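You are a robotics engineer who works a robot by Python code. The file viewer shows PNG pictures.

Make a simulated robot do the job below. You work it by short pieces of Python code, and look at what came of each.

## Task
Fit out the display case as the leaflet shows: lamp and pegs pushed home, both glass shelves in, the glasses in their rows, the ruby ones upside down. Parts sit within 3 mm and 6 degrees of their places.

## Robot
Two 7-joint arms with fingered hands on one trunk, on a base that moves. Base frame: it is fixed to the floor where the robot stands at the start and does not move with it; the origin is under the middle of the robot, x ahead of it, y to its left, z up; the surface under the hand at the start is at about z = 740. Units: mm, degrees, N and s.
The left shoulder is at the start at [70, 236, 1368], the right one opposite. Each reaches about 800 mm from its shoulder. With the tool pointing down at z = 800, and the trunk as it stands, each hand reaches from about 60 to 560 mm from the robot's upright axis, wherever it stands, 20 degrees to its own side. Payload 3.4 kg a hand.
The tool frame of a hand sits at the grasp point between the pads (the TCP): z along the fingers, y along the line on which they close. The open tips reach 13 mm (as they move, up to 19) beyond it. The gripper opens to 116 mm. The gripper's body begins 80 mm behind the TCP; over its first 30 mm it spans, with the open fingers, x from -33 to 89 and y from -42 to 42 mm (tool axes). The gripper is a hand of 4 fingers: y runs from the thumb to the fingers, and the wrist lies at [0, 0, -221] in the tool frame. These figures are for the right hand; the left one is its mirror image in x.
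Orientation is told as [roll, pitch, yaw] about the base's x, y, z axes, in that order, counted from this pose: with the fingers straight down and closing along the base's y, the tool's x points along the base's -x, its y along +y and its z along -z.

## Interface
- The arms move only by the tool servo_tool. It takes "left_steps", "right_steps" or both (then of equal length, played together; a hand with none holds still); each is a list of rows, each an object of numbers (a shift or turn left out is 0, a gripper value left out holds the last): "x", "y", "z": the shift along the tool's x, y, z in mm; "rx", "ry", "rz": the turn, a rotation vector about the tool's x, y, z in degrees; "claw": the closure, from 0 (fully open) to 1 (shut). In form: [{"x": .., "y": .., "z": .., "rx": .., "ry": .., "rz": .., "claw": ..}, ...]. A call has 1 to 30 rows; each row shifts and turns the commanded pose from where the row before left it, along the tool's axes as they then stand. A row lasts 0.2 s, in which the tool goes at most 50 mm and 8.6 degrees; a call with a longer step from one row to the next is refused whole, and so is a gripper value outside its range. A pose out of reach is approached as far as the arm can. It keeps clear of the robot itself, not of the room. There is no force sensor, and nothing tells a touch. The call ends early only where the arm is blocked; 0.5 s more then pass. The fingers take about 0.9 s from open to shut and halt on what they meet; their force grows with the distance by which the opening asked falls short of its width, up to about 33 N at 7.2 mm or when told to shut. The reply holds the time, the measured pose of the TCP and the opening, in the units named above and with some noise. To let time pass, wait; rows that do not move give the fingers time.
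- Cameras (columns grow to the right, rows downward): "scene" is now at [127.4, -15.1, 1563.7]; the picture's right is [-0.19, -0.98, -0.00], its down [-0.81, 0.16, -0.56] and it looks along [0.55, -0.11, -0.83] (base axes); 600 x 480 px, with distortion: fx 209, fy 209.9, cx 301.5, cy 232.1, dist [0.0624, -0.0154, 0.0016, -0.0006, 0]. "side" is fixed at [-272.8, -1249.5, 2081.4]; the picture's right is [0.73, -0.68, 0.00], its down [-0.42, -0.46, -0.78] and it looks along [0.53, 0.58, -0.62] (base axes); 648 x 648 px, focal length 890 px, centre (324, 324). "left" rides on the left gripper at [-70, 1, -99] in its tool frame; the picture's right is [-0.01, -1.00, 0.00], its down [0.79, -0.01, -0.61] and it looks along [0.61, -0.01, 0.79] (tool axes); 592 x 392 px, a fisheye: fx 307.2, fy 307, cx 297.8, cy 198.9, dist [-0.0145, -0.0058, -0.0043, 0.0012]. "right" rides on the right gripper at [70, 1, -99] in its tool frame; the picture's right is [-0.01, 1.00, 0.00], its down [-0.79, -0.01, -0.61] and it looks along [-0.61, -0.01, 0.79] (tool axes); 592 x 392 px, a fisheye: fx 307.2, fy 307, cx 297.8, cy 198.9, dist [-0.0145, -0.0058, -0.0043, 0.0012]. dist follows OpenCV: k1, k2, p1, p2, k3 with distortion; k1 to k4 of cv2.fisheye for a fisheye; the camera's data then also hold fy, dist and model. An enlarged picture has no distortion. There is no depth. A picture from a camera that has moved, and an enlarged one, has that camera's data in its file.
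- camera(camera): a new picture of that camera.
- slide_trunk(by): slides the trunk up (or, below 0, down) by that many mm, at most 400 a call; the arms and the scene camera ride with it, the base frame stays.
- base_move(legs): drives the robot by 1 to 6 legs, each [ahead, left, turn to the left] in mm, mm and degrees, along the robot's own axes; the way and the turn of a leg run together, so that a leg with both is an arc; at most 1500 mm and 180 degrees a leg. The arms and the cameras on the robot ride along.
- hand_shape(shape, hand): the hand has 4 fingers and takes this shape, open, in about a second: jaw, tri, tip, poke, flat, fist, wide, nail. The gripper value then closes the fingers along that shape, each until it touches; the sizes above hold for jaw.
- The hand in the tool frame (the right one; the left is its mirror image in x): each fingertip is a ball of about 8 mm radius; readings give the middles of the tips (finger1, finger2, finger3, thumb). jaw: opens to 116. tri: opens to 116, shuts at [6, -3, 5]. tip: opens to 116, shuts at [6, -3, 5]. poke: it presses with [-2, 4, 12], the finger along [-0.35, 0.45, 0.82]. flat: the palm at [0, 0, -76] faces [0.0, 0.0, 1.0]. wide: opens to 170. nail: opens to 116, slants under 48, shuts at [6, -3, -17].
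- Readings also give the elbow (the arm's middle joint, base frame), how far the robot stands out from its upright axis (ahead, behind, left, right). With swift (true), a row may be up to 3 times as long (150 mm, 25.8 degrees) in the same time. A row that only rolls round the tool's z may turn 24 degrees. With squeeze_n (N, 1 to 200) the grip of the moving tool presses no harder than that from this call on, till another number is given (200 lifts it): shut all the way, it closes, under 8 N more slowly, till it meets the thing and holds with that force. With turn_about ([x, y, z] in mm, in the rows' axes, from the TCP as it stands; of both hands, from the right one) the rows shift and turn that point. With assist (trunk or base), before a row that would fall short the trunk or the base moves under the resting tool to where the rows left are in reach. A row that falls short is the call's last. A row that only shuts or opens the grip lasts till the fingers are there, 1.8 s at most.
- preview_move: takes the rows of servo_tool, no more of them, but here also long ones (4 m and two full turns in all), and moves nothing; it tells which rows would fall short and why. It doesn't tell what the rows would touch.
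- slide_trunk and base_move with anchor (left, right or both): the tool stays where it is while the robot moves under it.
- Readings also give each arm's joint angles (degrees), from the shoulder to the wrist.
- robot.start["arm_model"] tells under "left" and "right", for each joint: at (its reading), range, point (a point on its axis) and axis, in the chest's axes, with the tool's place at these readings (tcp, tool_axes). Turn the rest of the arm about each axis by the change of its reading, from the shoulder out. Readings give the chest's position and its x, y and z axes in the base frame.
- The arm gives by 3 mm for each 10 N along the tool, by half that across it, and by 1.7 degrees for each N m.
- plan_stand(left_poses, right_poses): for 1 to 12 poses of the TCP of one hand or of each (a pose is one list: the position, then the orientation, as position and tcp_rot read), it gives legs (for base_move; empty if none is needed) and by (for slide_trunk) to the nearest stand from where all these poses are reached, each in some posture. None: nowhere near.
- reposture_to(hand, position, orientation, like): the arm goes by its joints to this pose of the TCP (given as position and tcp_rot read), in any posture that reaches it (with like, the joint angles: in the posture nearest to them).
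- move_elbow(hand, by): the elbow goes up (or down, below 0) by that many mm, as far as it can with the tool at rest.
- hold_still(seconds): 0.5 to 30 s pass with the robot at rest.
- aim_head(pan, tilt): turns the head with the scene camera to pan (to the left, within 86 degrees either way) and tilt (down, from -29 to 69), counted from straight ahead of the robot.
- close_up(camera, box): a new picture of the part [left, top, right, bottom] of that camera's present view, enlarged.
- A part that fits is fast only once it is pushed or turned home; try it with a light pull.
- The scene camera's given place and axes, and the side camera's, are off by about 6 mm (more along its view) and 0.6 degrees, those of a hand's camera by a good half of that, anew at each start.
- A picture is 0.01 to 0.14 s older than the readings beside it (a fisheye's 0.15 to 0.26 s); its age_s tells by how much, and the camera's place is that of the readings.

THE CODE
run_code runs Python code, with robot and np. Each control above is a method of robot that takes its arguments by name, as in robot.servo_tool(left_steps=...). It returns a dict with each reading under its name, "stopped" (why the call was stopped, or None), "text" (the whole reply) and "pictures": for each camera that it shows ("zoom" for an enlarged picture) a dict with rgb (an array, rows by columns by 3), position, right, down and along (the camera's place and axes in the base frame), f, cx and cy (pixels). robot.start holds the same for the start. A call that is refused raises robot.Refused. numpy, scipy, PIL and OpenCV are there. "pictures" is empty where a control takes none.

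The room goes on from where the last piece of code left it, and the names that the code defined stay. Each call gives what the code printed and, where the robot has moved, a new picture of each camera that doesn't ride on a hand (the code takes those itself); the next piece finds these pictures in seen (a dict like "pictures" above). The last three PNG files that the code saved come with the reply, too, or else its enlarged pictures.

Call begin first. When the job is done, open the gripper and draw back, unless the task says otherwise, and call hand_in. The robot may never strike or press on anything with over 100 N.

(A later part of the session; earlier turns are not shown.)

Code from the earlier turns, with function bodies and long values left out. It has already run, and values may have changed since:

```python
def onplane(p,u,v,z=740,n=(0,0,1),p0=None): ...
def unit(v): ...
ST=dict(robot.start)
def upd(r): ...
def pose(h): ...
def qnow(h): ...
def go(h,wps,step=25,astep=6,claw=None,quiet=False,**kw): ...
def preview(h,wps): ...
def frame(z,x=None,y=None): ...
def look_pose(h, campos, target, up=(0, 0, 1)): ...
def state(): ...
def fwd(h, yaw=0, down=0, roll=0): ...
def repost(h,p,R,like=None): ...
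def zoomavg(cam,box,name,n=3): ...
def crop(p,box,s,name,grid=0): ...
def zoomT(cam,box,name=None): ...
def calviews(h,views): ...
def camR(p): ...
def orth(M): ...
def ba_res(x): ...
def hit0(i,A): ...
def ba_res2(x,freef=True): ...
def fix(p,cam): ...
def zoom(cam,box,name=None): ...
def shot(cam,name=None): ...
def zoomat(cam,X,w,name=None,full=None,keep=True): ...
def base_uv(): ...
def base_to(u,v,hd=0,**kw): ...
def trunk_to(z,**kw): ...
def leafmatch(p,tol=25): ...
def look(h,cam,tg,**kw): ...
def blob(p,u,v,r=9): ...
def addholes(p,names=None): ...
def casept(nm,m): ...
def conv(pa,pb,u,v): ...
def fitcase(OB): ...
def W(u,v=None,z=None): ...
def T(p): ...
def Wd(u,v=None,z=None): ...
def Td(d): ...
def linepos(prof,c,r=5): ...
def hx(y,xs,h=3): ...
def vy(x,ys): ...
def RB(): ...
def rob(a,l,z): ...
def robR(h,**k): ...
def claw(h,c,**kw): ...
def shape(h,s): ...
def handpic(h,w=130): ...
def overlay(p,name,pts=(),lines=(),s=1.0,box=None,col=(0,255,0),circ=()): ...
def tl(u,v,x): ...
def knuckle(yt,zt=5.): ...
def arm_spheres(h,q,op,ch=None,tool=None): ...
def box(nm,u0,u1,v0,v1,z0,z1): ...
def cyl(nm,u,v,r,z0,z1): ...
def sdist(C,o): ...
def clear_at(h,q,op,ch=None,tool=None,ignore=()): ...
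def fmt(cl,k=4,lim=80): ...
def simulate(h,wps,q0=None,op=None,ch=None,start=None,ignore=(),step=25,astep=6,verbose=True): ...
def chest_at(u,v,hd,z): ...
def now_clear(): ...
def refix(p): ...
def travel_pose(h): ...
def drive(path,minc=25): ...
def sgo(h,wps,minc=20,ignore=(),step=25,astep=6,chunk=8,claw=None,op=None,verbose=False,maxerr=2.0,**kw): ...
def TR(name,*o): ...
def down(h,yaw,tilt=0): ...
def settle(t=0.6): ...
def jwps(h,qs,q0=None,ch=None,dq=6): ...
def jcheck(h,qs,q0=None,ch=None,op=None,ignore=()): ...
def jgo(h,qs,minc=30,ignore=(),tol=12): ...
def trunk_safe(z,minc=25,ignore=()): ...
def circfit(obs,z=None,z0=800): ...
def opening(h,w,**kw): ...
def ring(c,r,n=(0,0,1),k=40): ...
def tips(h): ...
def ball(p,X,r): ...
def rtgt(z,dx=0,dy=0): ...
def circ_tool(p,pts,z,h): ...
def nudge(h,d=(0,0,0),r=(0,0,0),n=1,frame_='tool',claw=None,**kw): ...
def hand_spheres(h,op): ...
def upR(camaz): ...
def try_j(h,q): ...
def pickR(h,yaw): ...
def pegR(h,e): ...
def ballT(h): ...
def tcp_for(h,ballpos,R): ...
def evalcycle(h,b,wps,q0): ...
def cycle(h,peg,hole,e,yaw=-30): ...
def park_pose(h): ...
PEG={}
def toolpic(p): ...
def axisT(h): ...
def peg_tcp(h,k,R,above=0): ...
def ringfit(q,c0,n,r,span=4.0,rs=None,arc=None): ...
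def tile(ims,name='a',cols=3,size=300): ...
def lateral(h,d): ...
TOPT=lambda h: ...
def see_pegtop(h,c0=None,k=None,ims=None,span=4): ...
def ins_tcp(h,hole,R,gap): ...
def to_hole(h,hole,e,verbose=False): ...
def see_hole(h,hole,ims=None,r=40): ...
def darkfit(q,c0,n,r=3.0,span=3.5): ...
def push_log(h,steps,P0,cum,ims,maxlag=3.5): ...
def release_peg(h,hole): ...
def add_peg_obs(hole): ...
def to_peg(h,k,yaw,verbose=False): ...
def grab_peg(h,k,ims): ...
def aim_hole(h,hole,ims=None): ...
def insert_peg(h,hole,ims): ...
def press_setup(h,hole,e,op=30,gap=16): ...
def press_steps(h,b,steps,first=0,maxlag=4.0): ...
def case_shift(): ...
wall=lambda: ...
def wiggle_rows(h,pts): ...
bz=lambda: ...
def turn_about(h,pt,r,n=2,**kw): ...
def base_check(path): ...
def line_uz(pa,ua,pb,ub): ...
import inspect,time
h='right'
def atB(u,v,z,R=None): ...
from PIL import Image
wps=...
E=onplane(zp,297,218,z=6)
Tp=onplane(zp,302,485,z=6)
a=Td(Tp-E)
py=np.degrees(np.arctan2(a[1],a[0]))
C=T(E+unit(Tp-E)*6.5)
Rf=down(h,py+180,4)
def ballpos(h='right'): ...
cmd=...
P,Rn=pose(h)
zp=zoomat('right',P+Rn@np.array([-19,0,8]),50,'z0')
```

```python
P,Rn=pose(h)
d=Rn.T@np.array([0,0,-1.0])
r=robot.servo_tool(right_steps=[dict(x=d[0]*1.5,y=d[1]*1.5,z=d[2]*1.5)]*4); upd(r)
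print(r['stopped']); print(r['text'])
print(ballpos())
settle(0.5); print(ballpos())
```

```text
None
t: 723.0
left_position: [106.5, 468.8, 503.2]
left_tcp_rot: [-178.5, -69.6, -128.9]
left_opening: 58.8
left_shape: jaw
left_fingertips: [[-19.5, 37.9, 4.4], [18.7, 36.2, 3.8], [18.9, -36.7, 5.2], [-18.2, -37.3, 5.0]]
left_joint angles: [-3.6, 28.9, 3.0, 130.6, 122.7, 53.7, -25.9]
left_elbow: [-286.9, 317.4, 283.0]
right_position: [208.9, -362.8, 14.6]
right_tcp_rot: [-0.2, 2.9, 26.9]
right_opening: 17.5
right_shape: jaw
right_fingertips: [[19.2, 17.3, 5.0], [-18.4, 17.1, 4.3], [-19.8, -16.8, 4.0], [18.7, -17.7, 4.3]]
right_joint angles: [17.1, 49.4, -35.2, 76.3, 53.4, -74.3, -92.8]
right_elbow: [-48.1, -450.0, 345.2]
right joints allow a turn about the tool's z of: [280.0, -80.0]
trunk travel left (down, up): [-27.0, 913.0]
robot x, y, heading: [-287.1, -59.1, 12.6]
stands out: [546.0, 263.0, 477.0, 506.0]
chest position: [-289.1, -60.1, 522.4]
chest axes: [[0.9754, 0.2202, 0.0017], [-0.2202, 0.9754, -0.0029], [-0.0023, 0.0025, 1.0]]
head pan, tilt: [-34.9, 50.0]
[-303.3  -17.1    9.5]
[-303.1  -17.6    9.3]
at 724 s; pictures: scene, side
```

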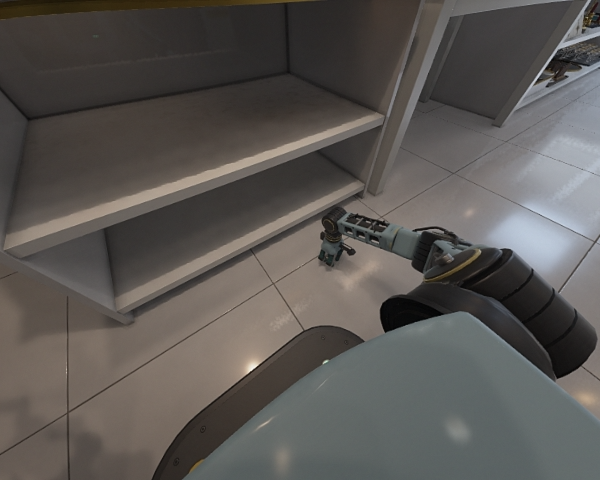

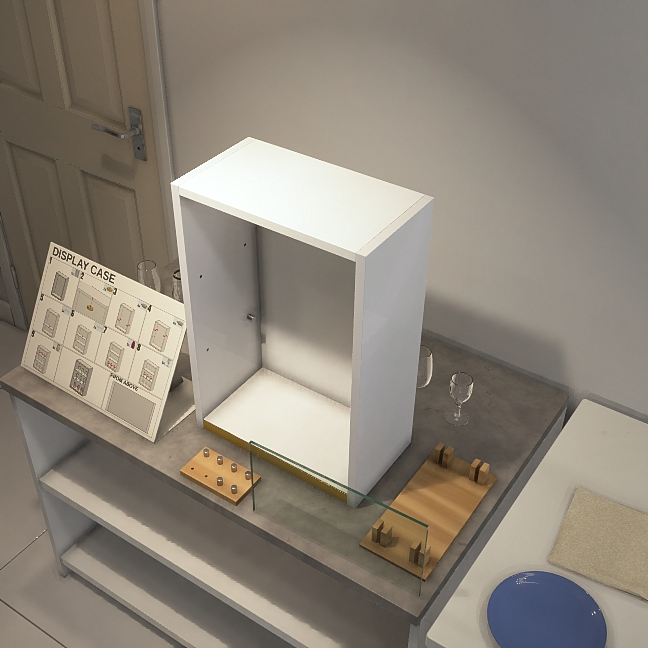

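```python
def tips(h): return np.array(ST[h+'_fingertips'])
def hz(h,name=None,w=50,c=(-19,0,8)):
    P,Rn=pose(h); c=np.array(c,float)*[1 if h=='right' else -1,1,1]
    return zoomat(h,P+Rn@c,w,name)
claw(h,1,squeeze_n=12); print(tips(h)[1:3],ballpos())
z1=hz(h)
nudge(h,(0,0,8),frame_='case',n=4); print(tips(h)[1:3],ballpos())
claw(h,1,squeeze_n=5)
z2=hz(h)
nudge(h,(0,0,10),frame_='case',n=5); settle(0.5); print(tips(h)[1:3],ballpos())
z3=hz(h)
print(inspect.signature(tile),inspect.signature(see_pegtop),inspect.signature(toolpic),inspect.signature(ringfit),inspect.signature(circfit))
Image.fromarray(np.hstack([z['rgb'] for z in (z1,z2,z3)])).save('t.png')
```

```text
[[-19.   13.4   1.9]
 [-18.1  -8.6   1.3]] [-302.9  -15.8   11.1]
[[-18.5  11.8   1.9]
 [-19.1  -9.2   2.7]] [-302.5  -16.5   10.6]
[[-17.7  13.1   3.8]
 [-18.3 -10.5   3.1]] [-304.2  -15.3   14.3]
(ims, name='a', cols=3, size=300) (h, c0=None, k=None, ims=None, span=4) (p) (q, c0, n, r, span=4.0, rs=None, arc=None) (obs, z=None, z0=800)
at 729 s; pictures: scene, side, t.png
```

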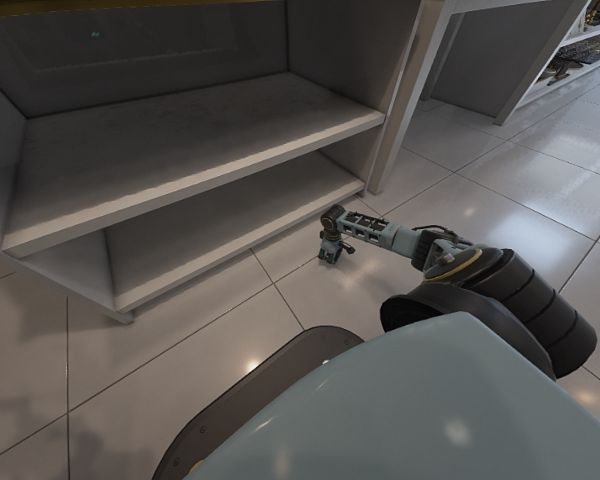

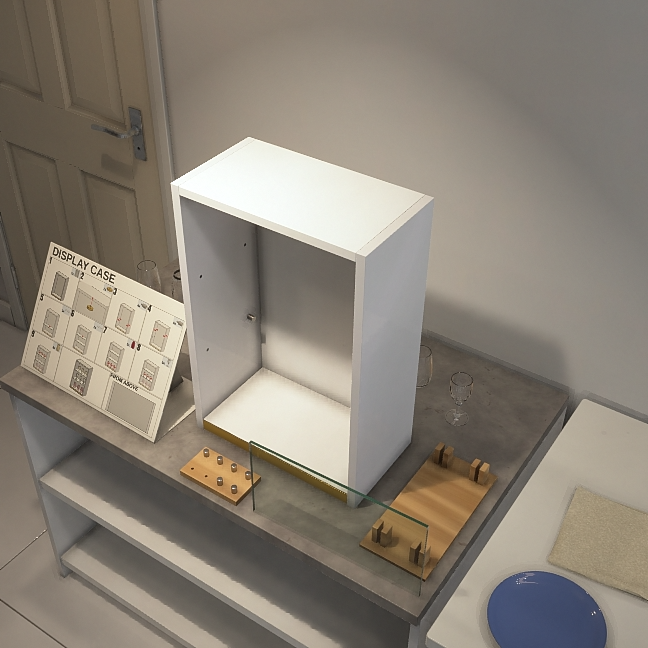

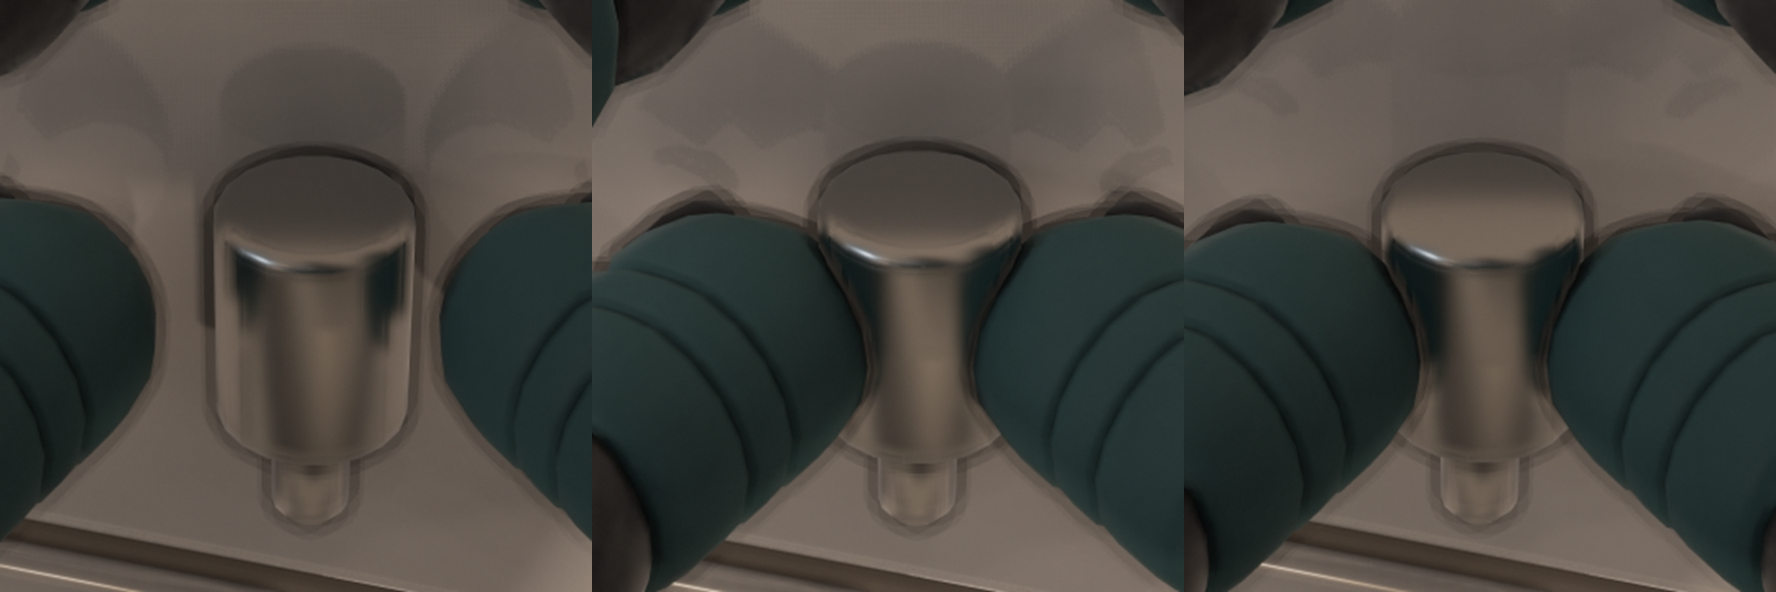

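```python
B0=ballpos(); ims=[hz(h,w=40)['rgb']]
for yaw in (150,100,50,0):
    Rr=down(h,yaw,3)
    sgo(h,[atB(B0[0],B0[1],13.5,Rr)],minc=-2,step=5,astep=4,chunk=30)
    settle(0.5)
    ims.append(hz(h,w=40)['rgb']); print(tips(h)[1:3].tolist())
Image.fromarray(np.hstack(ims)).resize((1850,370),Image.LANCZOS).save('t.png')
```

```text
right at [-320.4   -5.9   19.7] err [0.  0.1 0.2] [0.4 0.  0. ] op 0.1 elb [-600.  -45.  335.] q [ 13.  46. -28.  79.  51. -78. -50.] | floor/tip 5
[[-17.7, 13.1, 3.8], [-18.3, -10.5, 3.1]]
right at [-308.4    3.7   19. ] err [-0.9  0.7 -0.5] [-0.2 -0.1 -0.1] op 0.1 elb [-602.  -21.  317.] q [ 11.  40. -19.  78.  45. -80.  -4.] | floor/tip 5
[[-17.7, 13.1, 3.8], [-18.3, -10.5, 3.1]]
right at [-291.3   -3.7   20. ] err [ 0.9 -2.7  0.5] [ 0.3  0.2 -0. ] op 0.1 elb [-598.    3.  297.] q [ 11.  32. -10.  76.  36. -82.  40.] | floor/tip 5
[[-17.7, 13.1, 3.8], [-18.3, -10.5, 3.1]]
right at [-284.4  -13.2   18.7] err [ 1.2  2.1 -0.8] [ 0.  -0.3  0.2] op 0.1 elb [-599.   31.  281.] q [ 10.  24.   1.  75.  24. -84.  83.] | floor/tip 4
[[-17.7, 13.1, 3.8], [-18.3, -10.5, 3.1]]
at 743 s; pictures: scene, side, t.png
```

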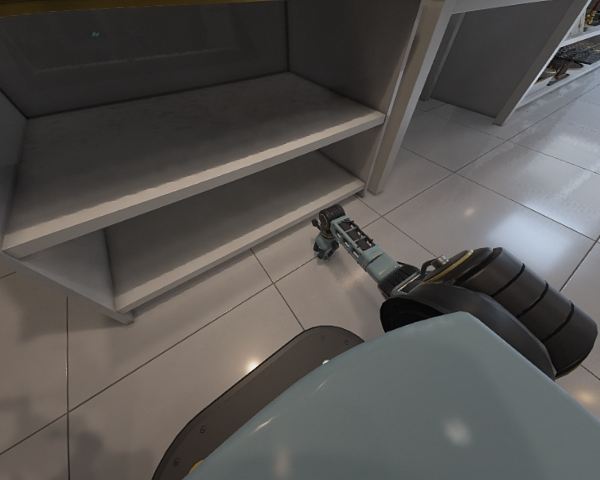

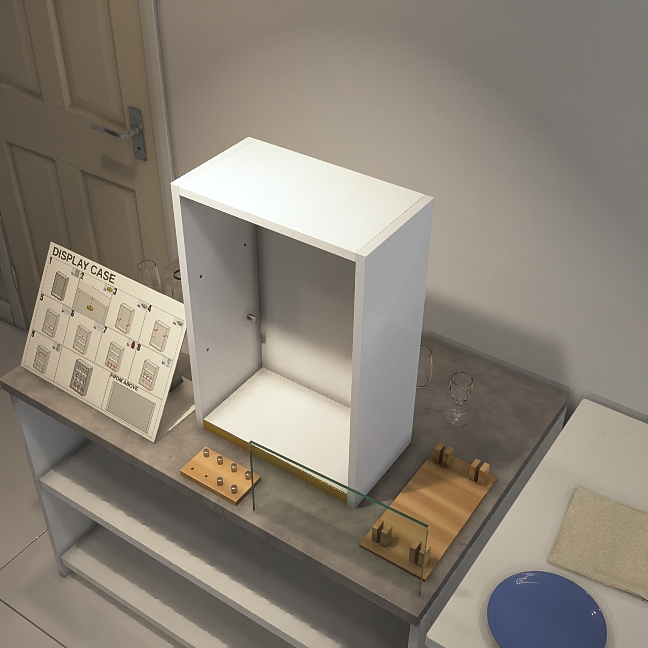

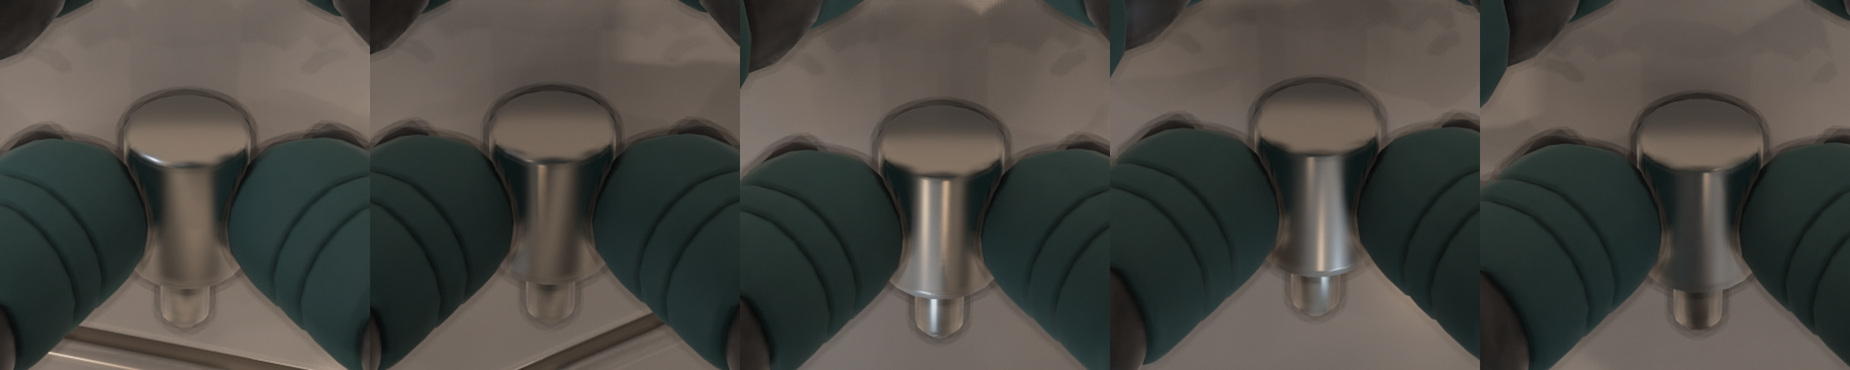

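```python
HB=[257,170,347,260]
def hb(h): return zoom(h,HB)['rgb']
ims=[hb(h)]
trunk_safe(560,minc=2); ims.append(hb(h))
trunk_safe(940); settle(0.5); ims.append(hb(h))
trunk_safe(1315); settle(0.5); ims.append(hb(h))
print(ballpos(),tips(h)[1:3].tolist(),base_uv())
Image.fromarray(np.hstack(ims)).resize((1600,400),Image.LANCZOS).save('t.png')
```

```text
trunk: floor/rtip 4
chest z 557.1
trunk: floor/rtip 42, tmid/rcam 73
chest z 938.8
trunk: table/rcam 59, pegboard/rcam 75
chest z 1314.3
[-302.5  -15.7  811.4] [[-17.7, 13.1, 3.8], [-18.3, -10.5, 3.1]] (np.float64(-738.9134639425582), np.float64(383.09567985492566), np.float64(-0.04567835033335754))
at 756 s; pictures: scene, side, t.png
```

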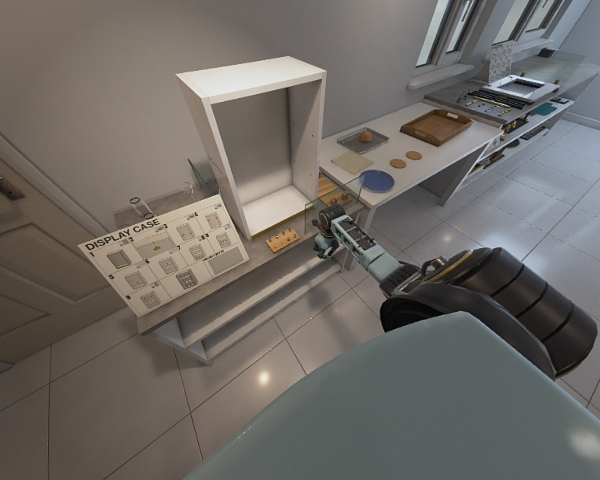

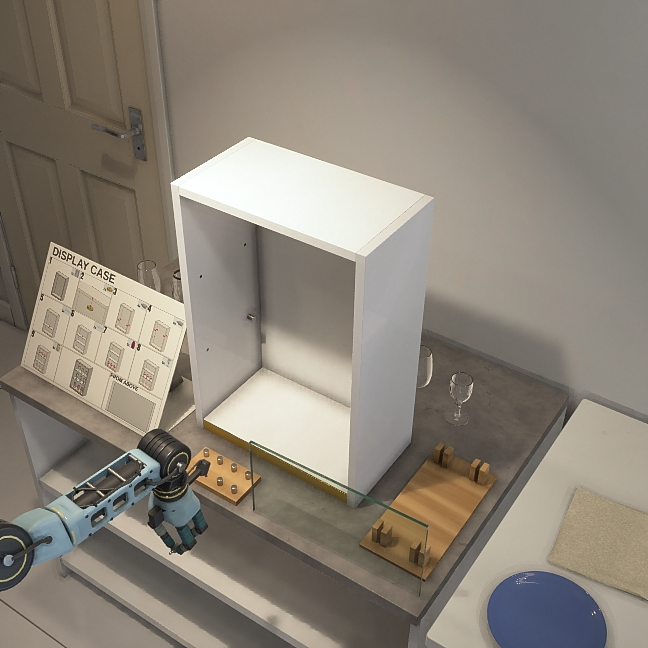

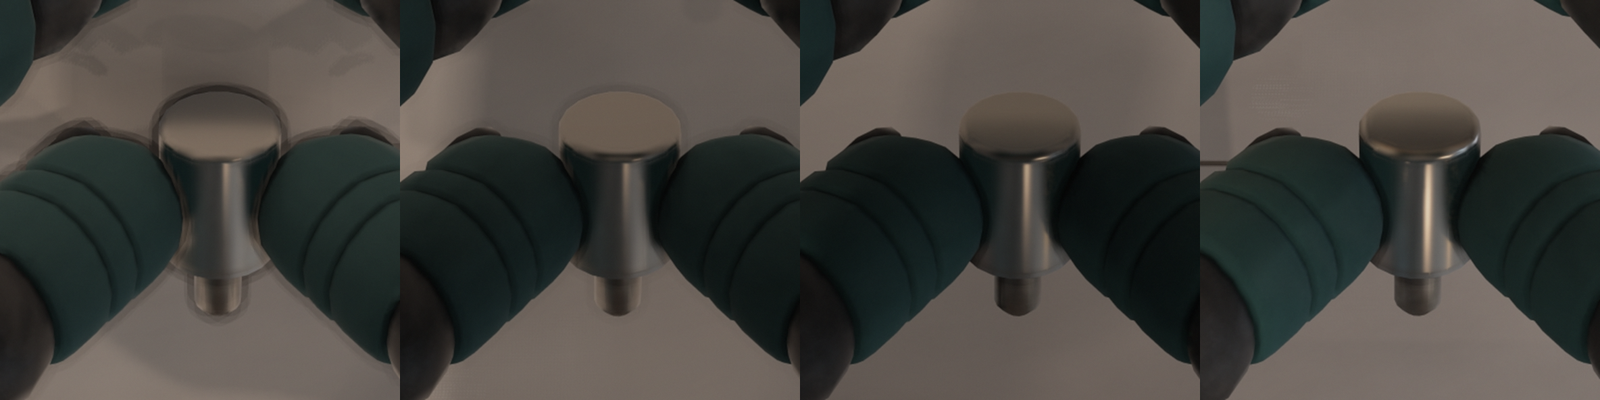

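```python
print(PEG)
ims=[hb(h)]
drive([(-700,482,0),(-502,482,0)])
settle(0.6); ims.append(hb(h))
print(ballpos(),tips(h)[1:3].tolist(),base_uv())
p=shot('right','r0')
Image.fromarray(np.hstack(ims)).resize((800,400),Image.LANCZOS).save('t.png')
```

```text
{'B1': array([-63.5, 118.4, 768.2]), 'B2': array([-63.5,  82.9, 768.2]), 'B3': array([-63.2,  47.1, 768.2]), 'B4': array([-63.9,  11.7, 768.2]), 'F1': array([-107.4,  118.6,  768.2]), 'F2': array([-107.2,   83.1,  768.2]), 'F3': array([-107.4,   47.6,  768.2]), 'F4': array([-107.2,   11.6,  768.2])}
base path: caseF/rtip 41, pegboard/rtip 49, caseL/rknuckle 53, table/rtip 60, shelfA/rknuckle 76, leaf/rknuckle 99
base None [-701.   478.3    0.1]
base None [-504.8  481.9   -0. ]
[-66.   87.5 810.4] [[-17.7, 13.1, 3.8], [-18.3, -10.5, 3.1]] (np.float64(-504.7952440591604), np.float64(481.93994685422604), np.float64(-0.04567835033335754))
at 761 s; pictures: scene, side, r0.png, t.png
```

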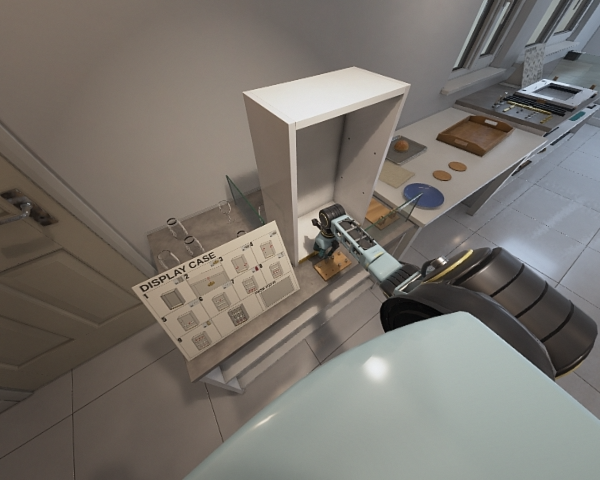

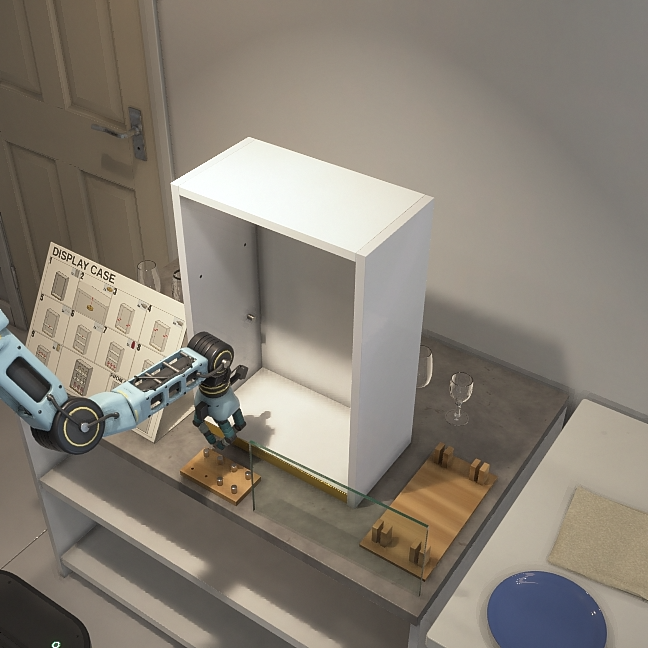

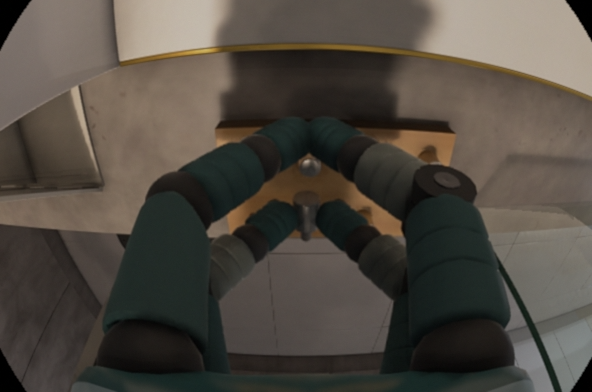

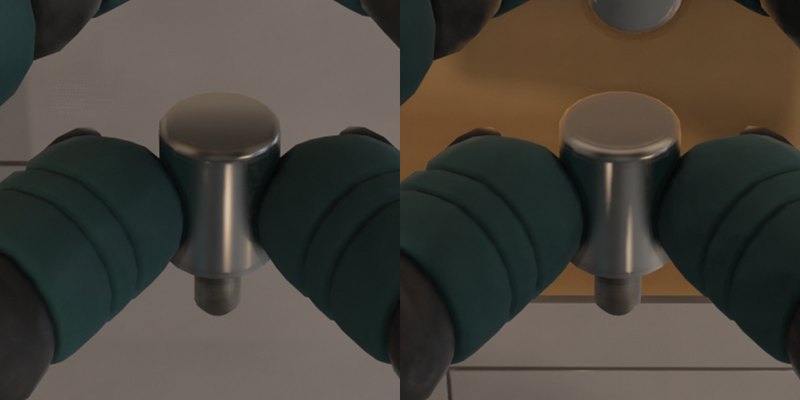

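```python
zb=zoom(h,[262,140,352,230],'z0')
zh=zoom(h,HB)
tp=toolpic(zh)
print({k:(np.round(v,3) if k!='rgb' else v.shape) for k,v in tp.items() if k in('position','along','f','rgb')})
e=onplane(tp,326,188,n=(1,0,0),p0=np.array([-12.5,0,0])); print('end face in tool',e)
try:
    print(ringfit(tp,e,np.array([1,0,0.]),5.6))
except Exception as ex: print('ringfit',ex)
print(axisT('right'),TOPT if 'TOPT' in globals() else None)
print(T(onplane(p,309,165,z=768.2)))
```

```text
{'position': array([ 65.4,  -1.2, -93.6]), 'along': array([-0.6, -0. ,  0.8]), 'f': np.float64(1977.7), 'rgb': (592, 592, 3)}
end face in tool [-12.5   1.8   8.7]
(array([-12.5,   2. ,   9. ]), np.float64(3.8921569345112896))
[-0.9  0.   0.5] <function <lambda> at 0x7f389e1acb80>
[-64.6  83.  768.2]
at 761 s; pictures: z0.png
```

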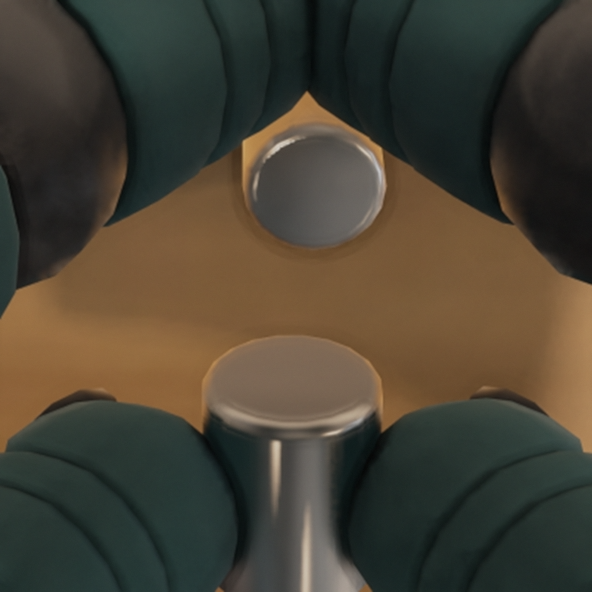

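```python
S=T(onplane(zb,316,186,z=768.2)); print(S)
Rr=down(h,0,-7)
Pc=np.array([-17.5,1.9,8.9])   # point of held peg's axis to put over the support
def atP(Pt,X,R): return (W(*X)-R@np.array(Pt),R)
sgo(h,[atP(Pc,(S[0],S[1],786),Rr)],minc=0,step=4,astep=2,chunk=30,ignore=('pegboard',))
settle(0.6)
P,Rn=pose(h); print(T(P+Rn@Pc),ballpos())
zb=zoom(h,[257,160,347,250],'z0')
```

```text
[-66.1  82.2 768.2]
right at [-46.6  83.7 792.8] err [ 1.1 -0.5  0.1] [ 0.3 -0.2  0.1] op 0.1 elb [-314.  136. 1090.] q [ 22.  24.  -5.  57.  23. -87.  81.] | caseF/tip 23, table/tip 35, caseL/wrist 51
[-65.3  80.7 786.3] [-65.2  81.3 791.8]
at 763 s; pictures: scene, side, z0.png
```

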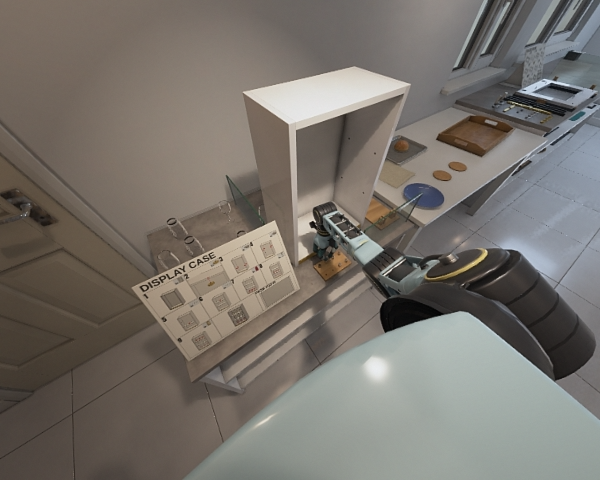

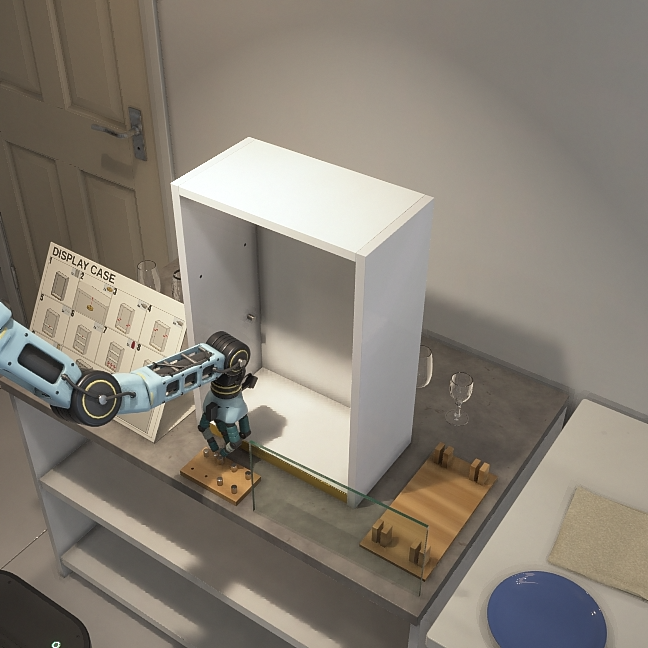

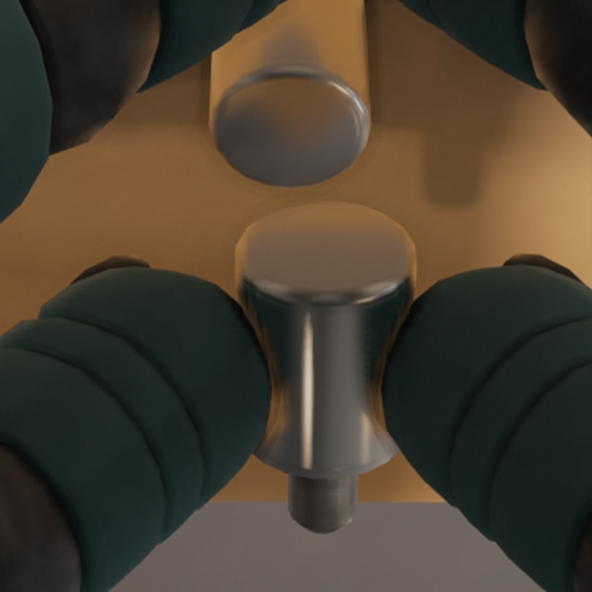

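```python
tp=toolpic(zb)
S1=onplane(zb,292,128,z=768.2); E1=onplane(zb,326,252,n=pose(h)[1][:,0],p0=pose(h)[0]+pose(h)[1]@np.array([-12.5,0,0]))
print(T(S1),T(E1))
d=T(S1)-(T(E1)+[-5,0,0]); print(d)
print(nudge(h,(d[0],d[1],-6),frame_='case',n=4)); settle(0.6)
ims=[hb(h)]; print(ballpos(),tips(h)[1:3].tolist())
for i in range(3):
    nudge(h,(0,0,-2.5),frame_='case',n=3); settle(0.6); ims.append(hb(h)); print(ballpos(),tips(h)[1:3].tolist())
Image.fromarray(np.hstack(ims)).resize((1800,450),Image.LANCZOS).save('t.png')
```

```text
[-65.5  82.9 768.2] [-60.3  80.7 786.7]
[ -0.2   2.1 -18.5]
[-1.4  2.7 -5.2]
[-66.7  83.8 786.5] [[-17.7, 13.1, 3.8], [-18.3, -10.5, 3.1]]
[-68.1  83.3 784.7] [[-17.7, 13.1, 3.8], [-18.3, -10.5, 3.1]]
[-67.5  85.3 780.7] [[-17.7, 13.1, 3.8], [-18.3, -10.5, 3.1]]
[-68.   84.1 779.4] [[-17.7, 13.1, 3.8], [-18.3, -10.5, 3.1]]
at 770 s; pictures: scene, side, t.png
```

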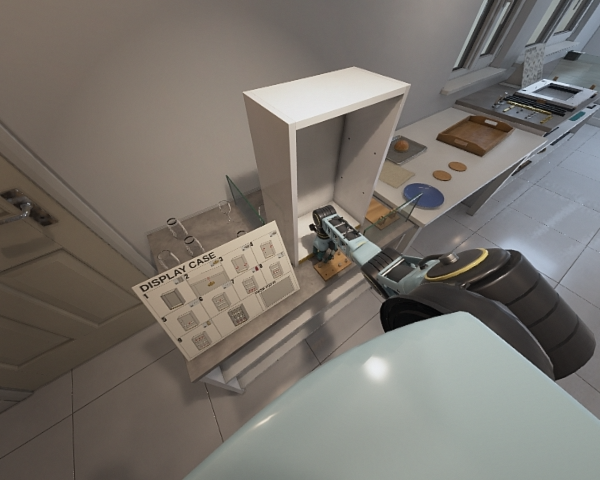

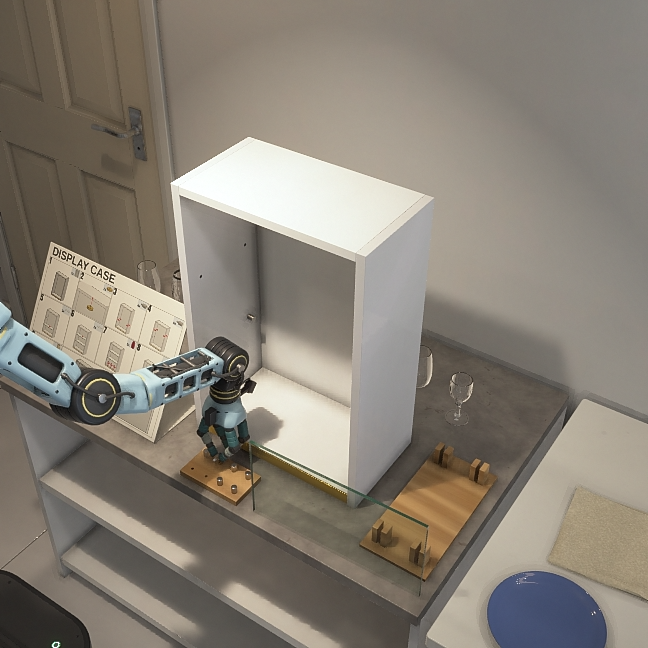

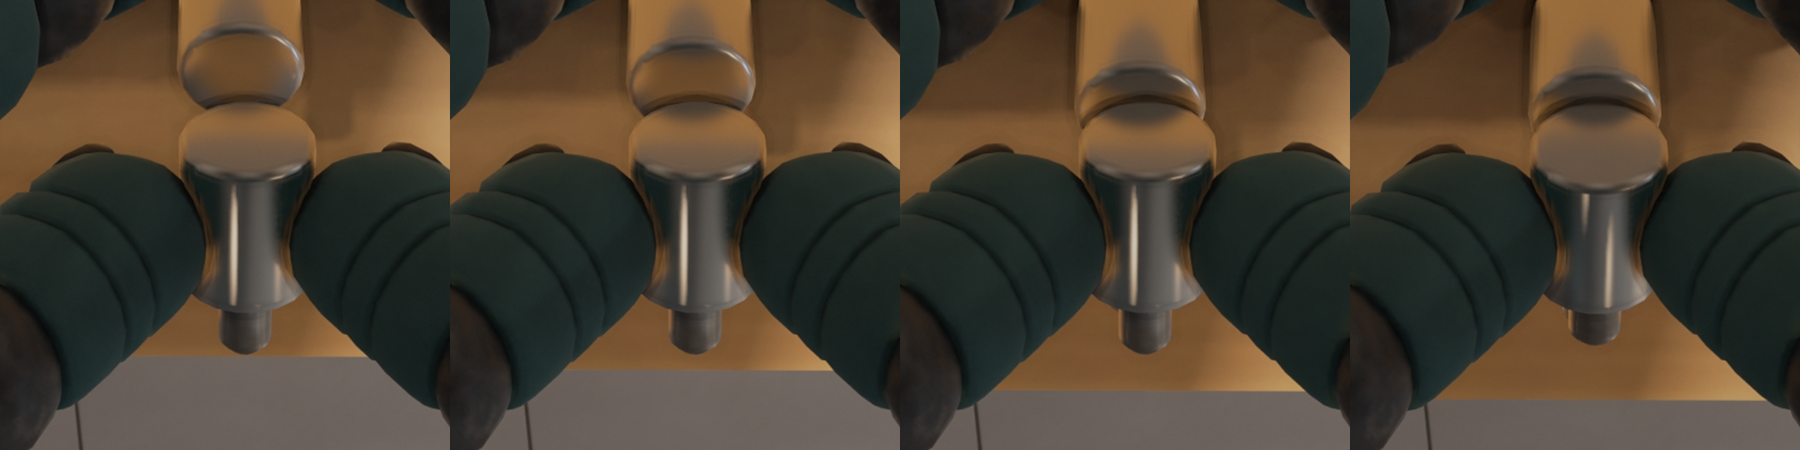

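```python
ims=[]
for i in range(4):
    nudge(h,(0.3,0,-1.5),frame_='case',n=3); settle(0.6); ims.append(hb(h)); print(ballpos(),tips(h)[1:3].tolist())
Image.fromarray(np.hstack(ims)).resize((1800,450),Image.LANCZOS).save('t.png')
```

```text
[-66.9  83.3 778.6] [[-17.7, 13.1, 3.8], [-18.3, -10.5, 3.1]]
[-65.6  84.2 777.3] [[-17.7, 13.1, 3.8], [-18.3, -10.5, 3.1]]
[-66.7  82.8 774. ] [[-18.7, 11.3, 3.3], [-19.1, -9.2, 3.5]]
[-66.2  84.1 771.7] [[-18.7, 11.3, 3.3], [-19.1, -9.2, 3.5]]
at 777 s; pictures: scene, side, t.png
```

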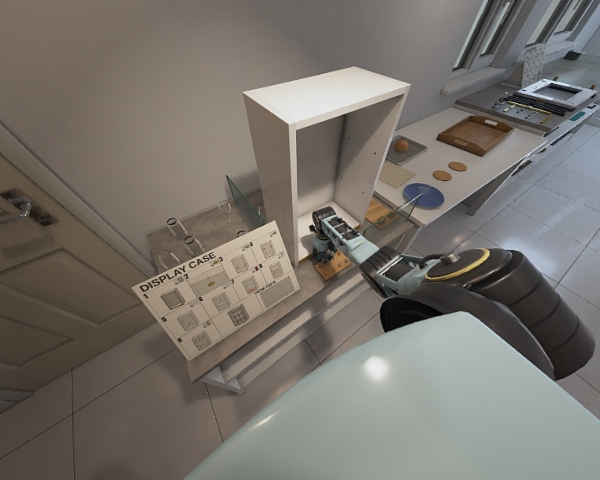

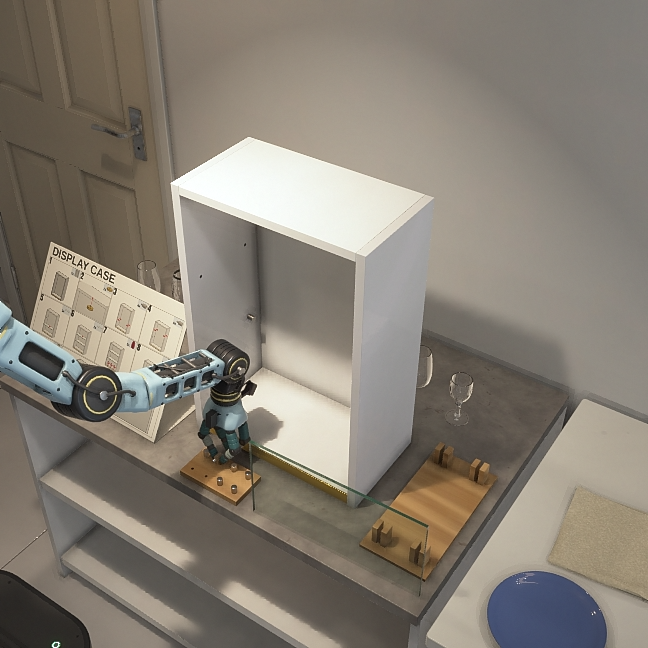

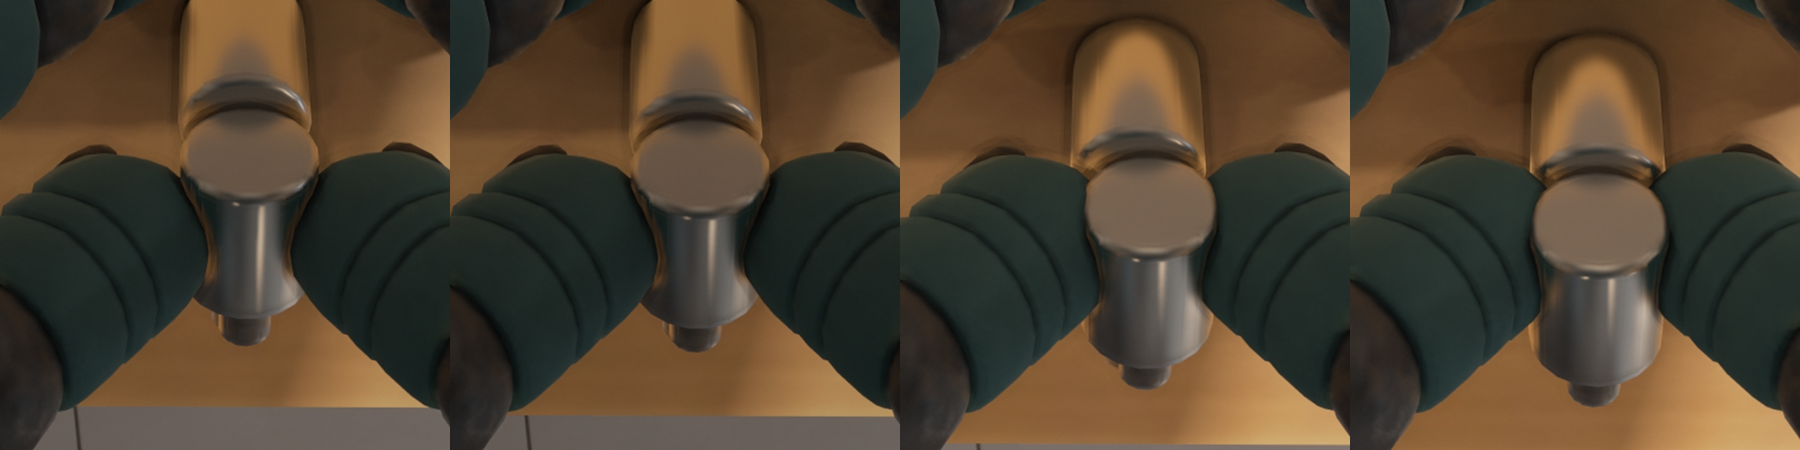

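```python
ims=[hb(h)]
claw(h,1,squeeze_n=3); settle(0.8); ims.append(hb(h)); print(ballpos(),tips(h).tolist())
print(nudge(h,(0,0,0.8),frame_='case',n=2))
print(nudge(h,(3,0,0),frame_='case',n=4)); settle(0.6); ims.append(hb(h)); print(ballpos(),tips(h)[1:3].tolist())
Image.fromarray(np.hstack(ims)).resize((1500,500),Image.LANCZOS).save('t.png')
upd(robot.aim_head(pan=-42,tilt=55)); settle(0.5)
zs=zoomat('scene',W(-66,83,772),90,'z1')
```

```text
[-66.1  83.5 771. ] [[19.2, 7.8, 4.9], [-18.4, 12.5, 4.6], [-19.1, -9.2, 3.5], [18.5, -3.7, 5.0]]
[-1.   0.6  2.6]
[ 3.9 -1.2 -1.8]
[-63.3  83.1 771.8] [[-18.4, 12.5, 4.6], [-19.1, -9.2, 3.5]]
at 782 s; pictures: scene, side, t.png, z1.png
```

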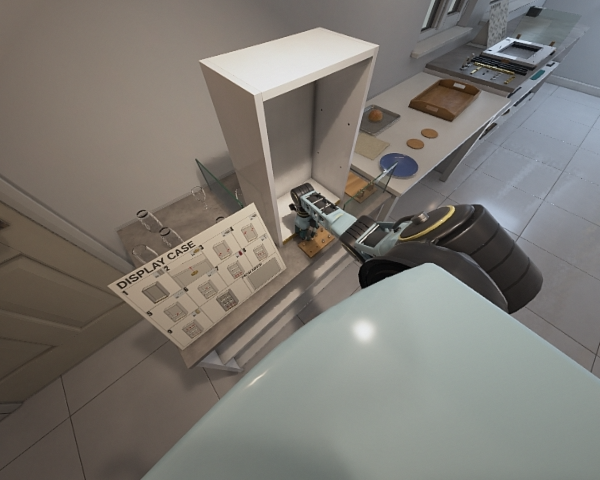

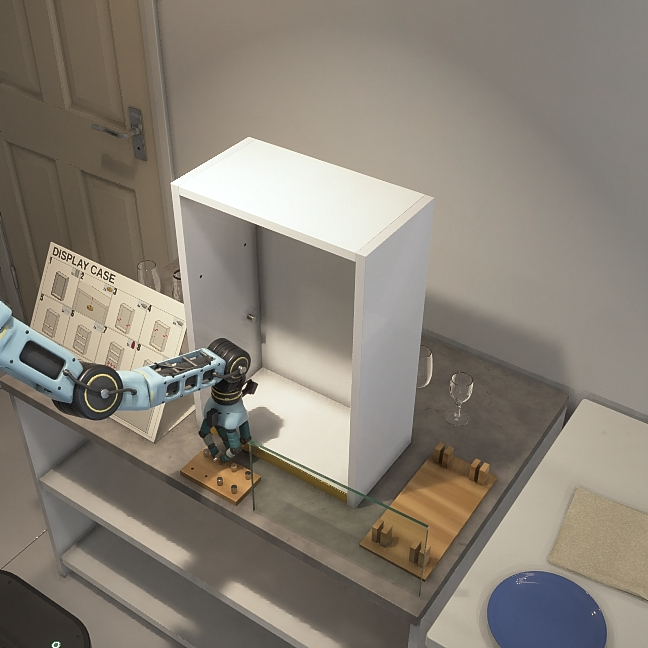

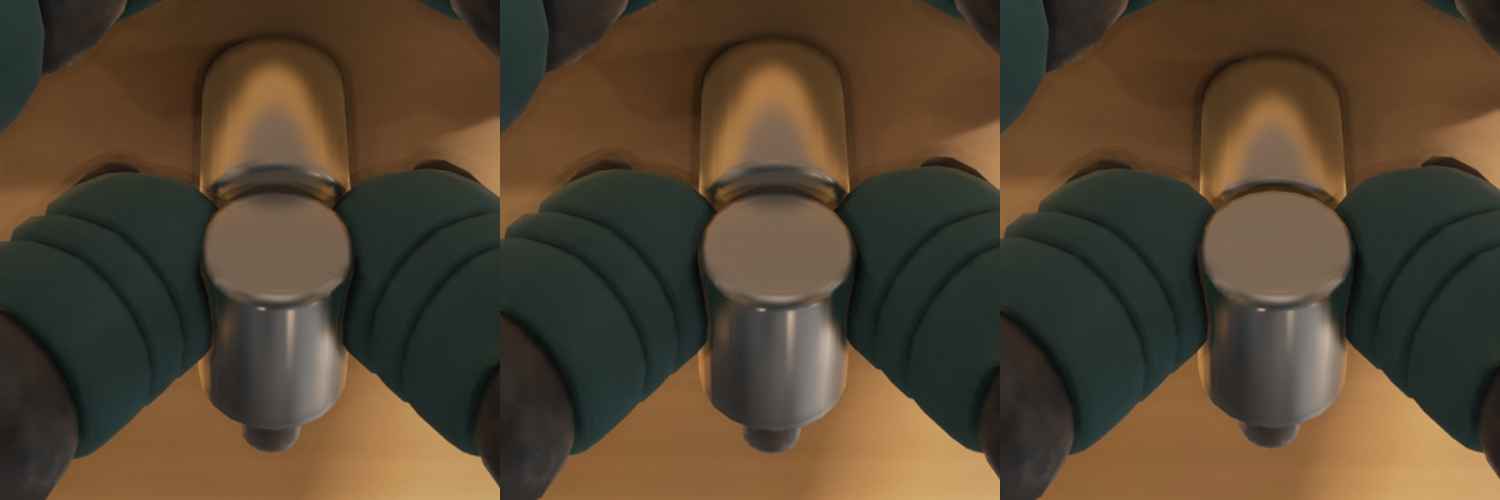

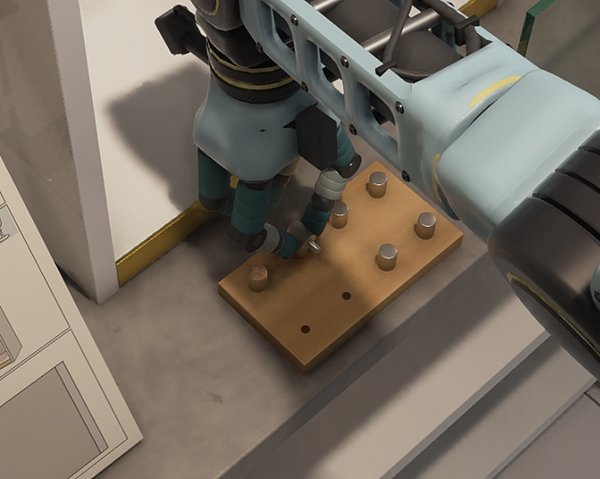

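```python
ims=[]
opening(h,12.5); settle(0.6); ims.append(hb(h)); print(ballpos(),tips(h).tolist())
b=ballpos()
print(nudge(h,(-1.0,0,774.4-b[2]),frame_='case',n=3)); settle(0.6); ims.append(hb(h)); print(ballpos(),tips(h)[1:3].tolist())
Image.fromarray(np.hstack(ims)).resize((1184,592),Image.LANCZOS).save('t.png')
tp=toolpic(zoom(h,HB))
```

```text
[-62.9  84.5 771.9] [[18.9, 14.2, 4.7], [-18.9, 14.1, 4.3], [-17.9, -13.5, 3.6], [19.2, -14.0, 3.5]]
[0.4 0.1 3.4]
[-63.5  84.6 774.4] [[-18.9, 14.1, 4.3], [-19.2, -13.9, 5.5]]
at 785 s; pictures: scene, side, t.png
```

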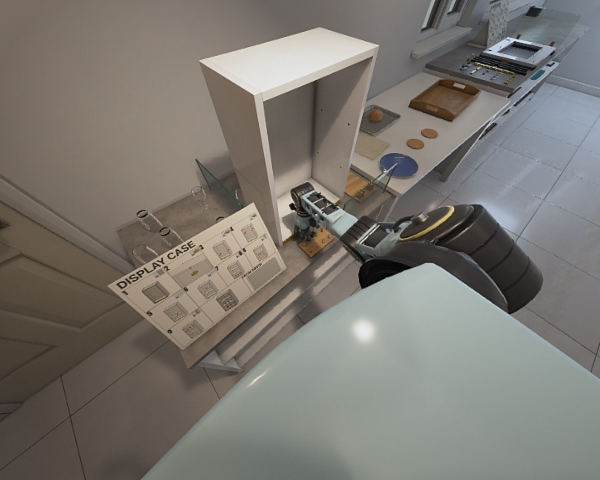

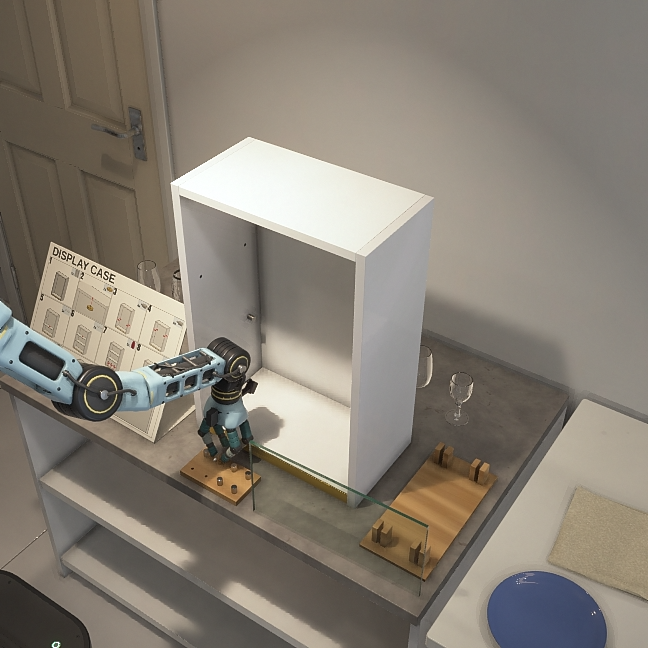

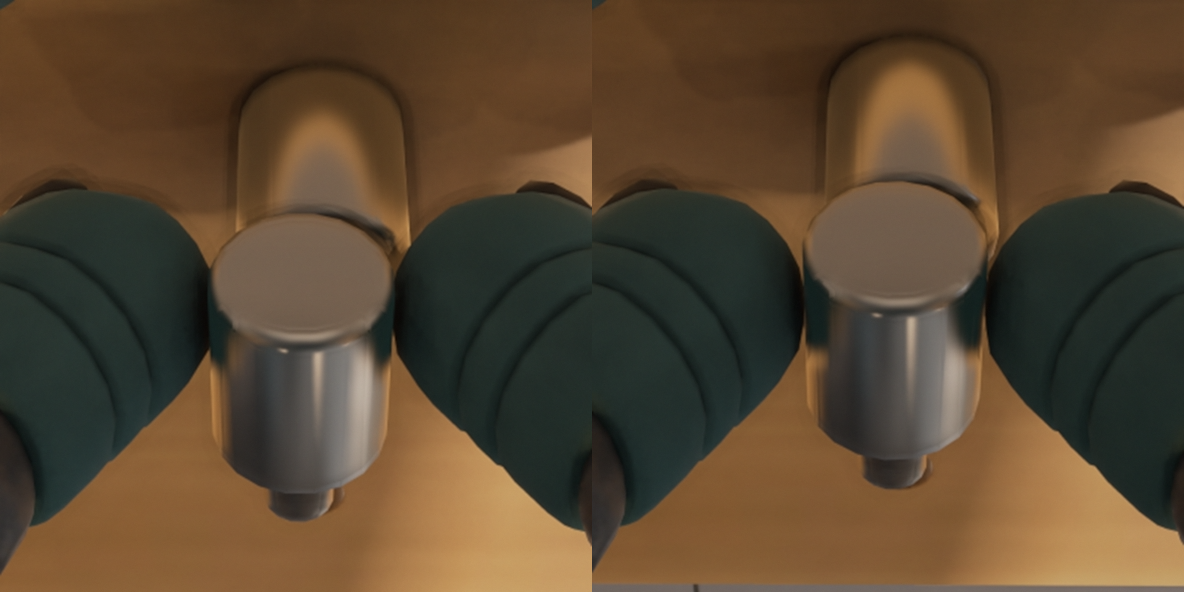

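```python
ims=[]
print(nudge(h,(-2.5,-0.8,-1.3),frame_='case',n=3)); settle(0.6); ims.append(hb(h)); print(ballpos(),tips(h)[1:3].tolist())
claw(h,1,squeeze_n=4); settle(1.0); ims.append(hb(h)); print(ballpos(),tips(h)[1:3].tolist())
Image.fromarray(np.hstack(ims)).resize((1184,592),Image.LANCZOS).save('t.png')
```

```text
[-3.3 -0.5 -1.5]
[-66.7  84.1 773. ] [[-18.9, 14.1, 4.3], [-19.2, -13.9, 5.5]]
[-66.5  83.4 773.7] [[-19.5, 11.5, 3.4], [-18.5, -9.9, 4.8]]
at 789 s; pictures: scene, side, t.png
```

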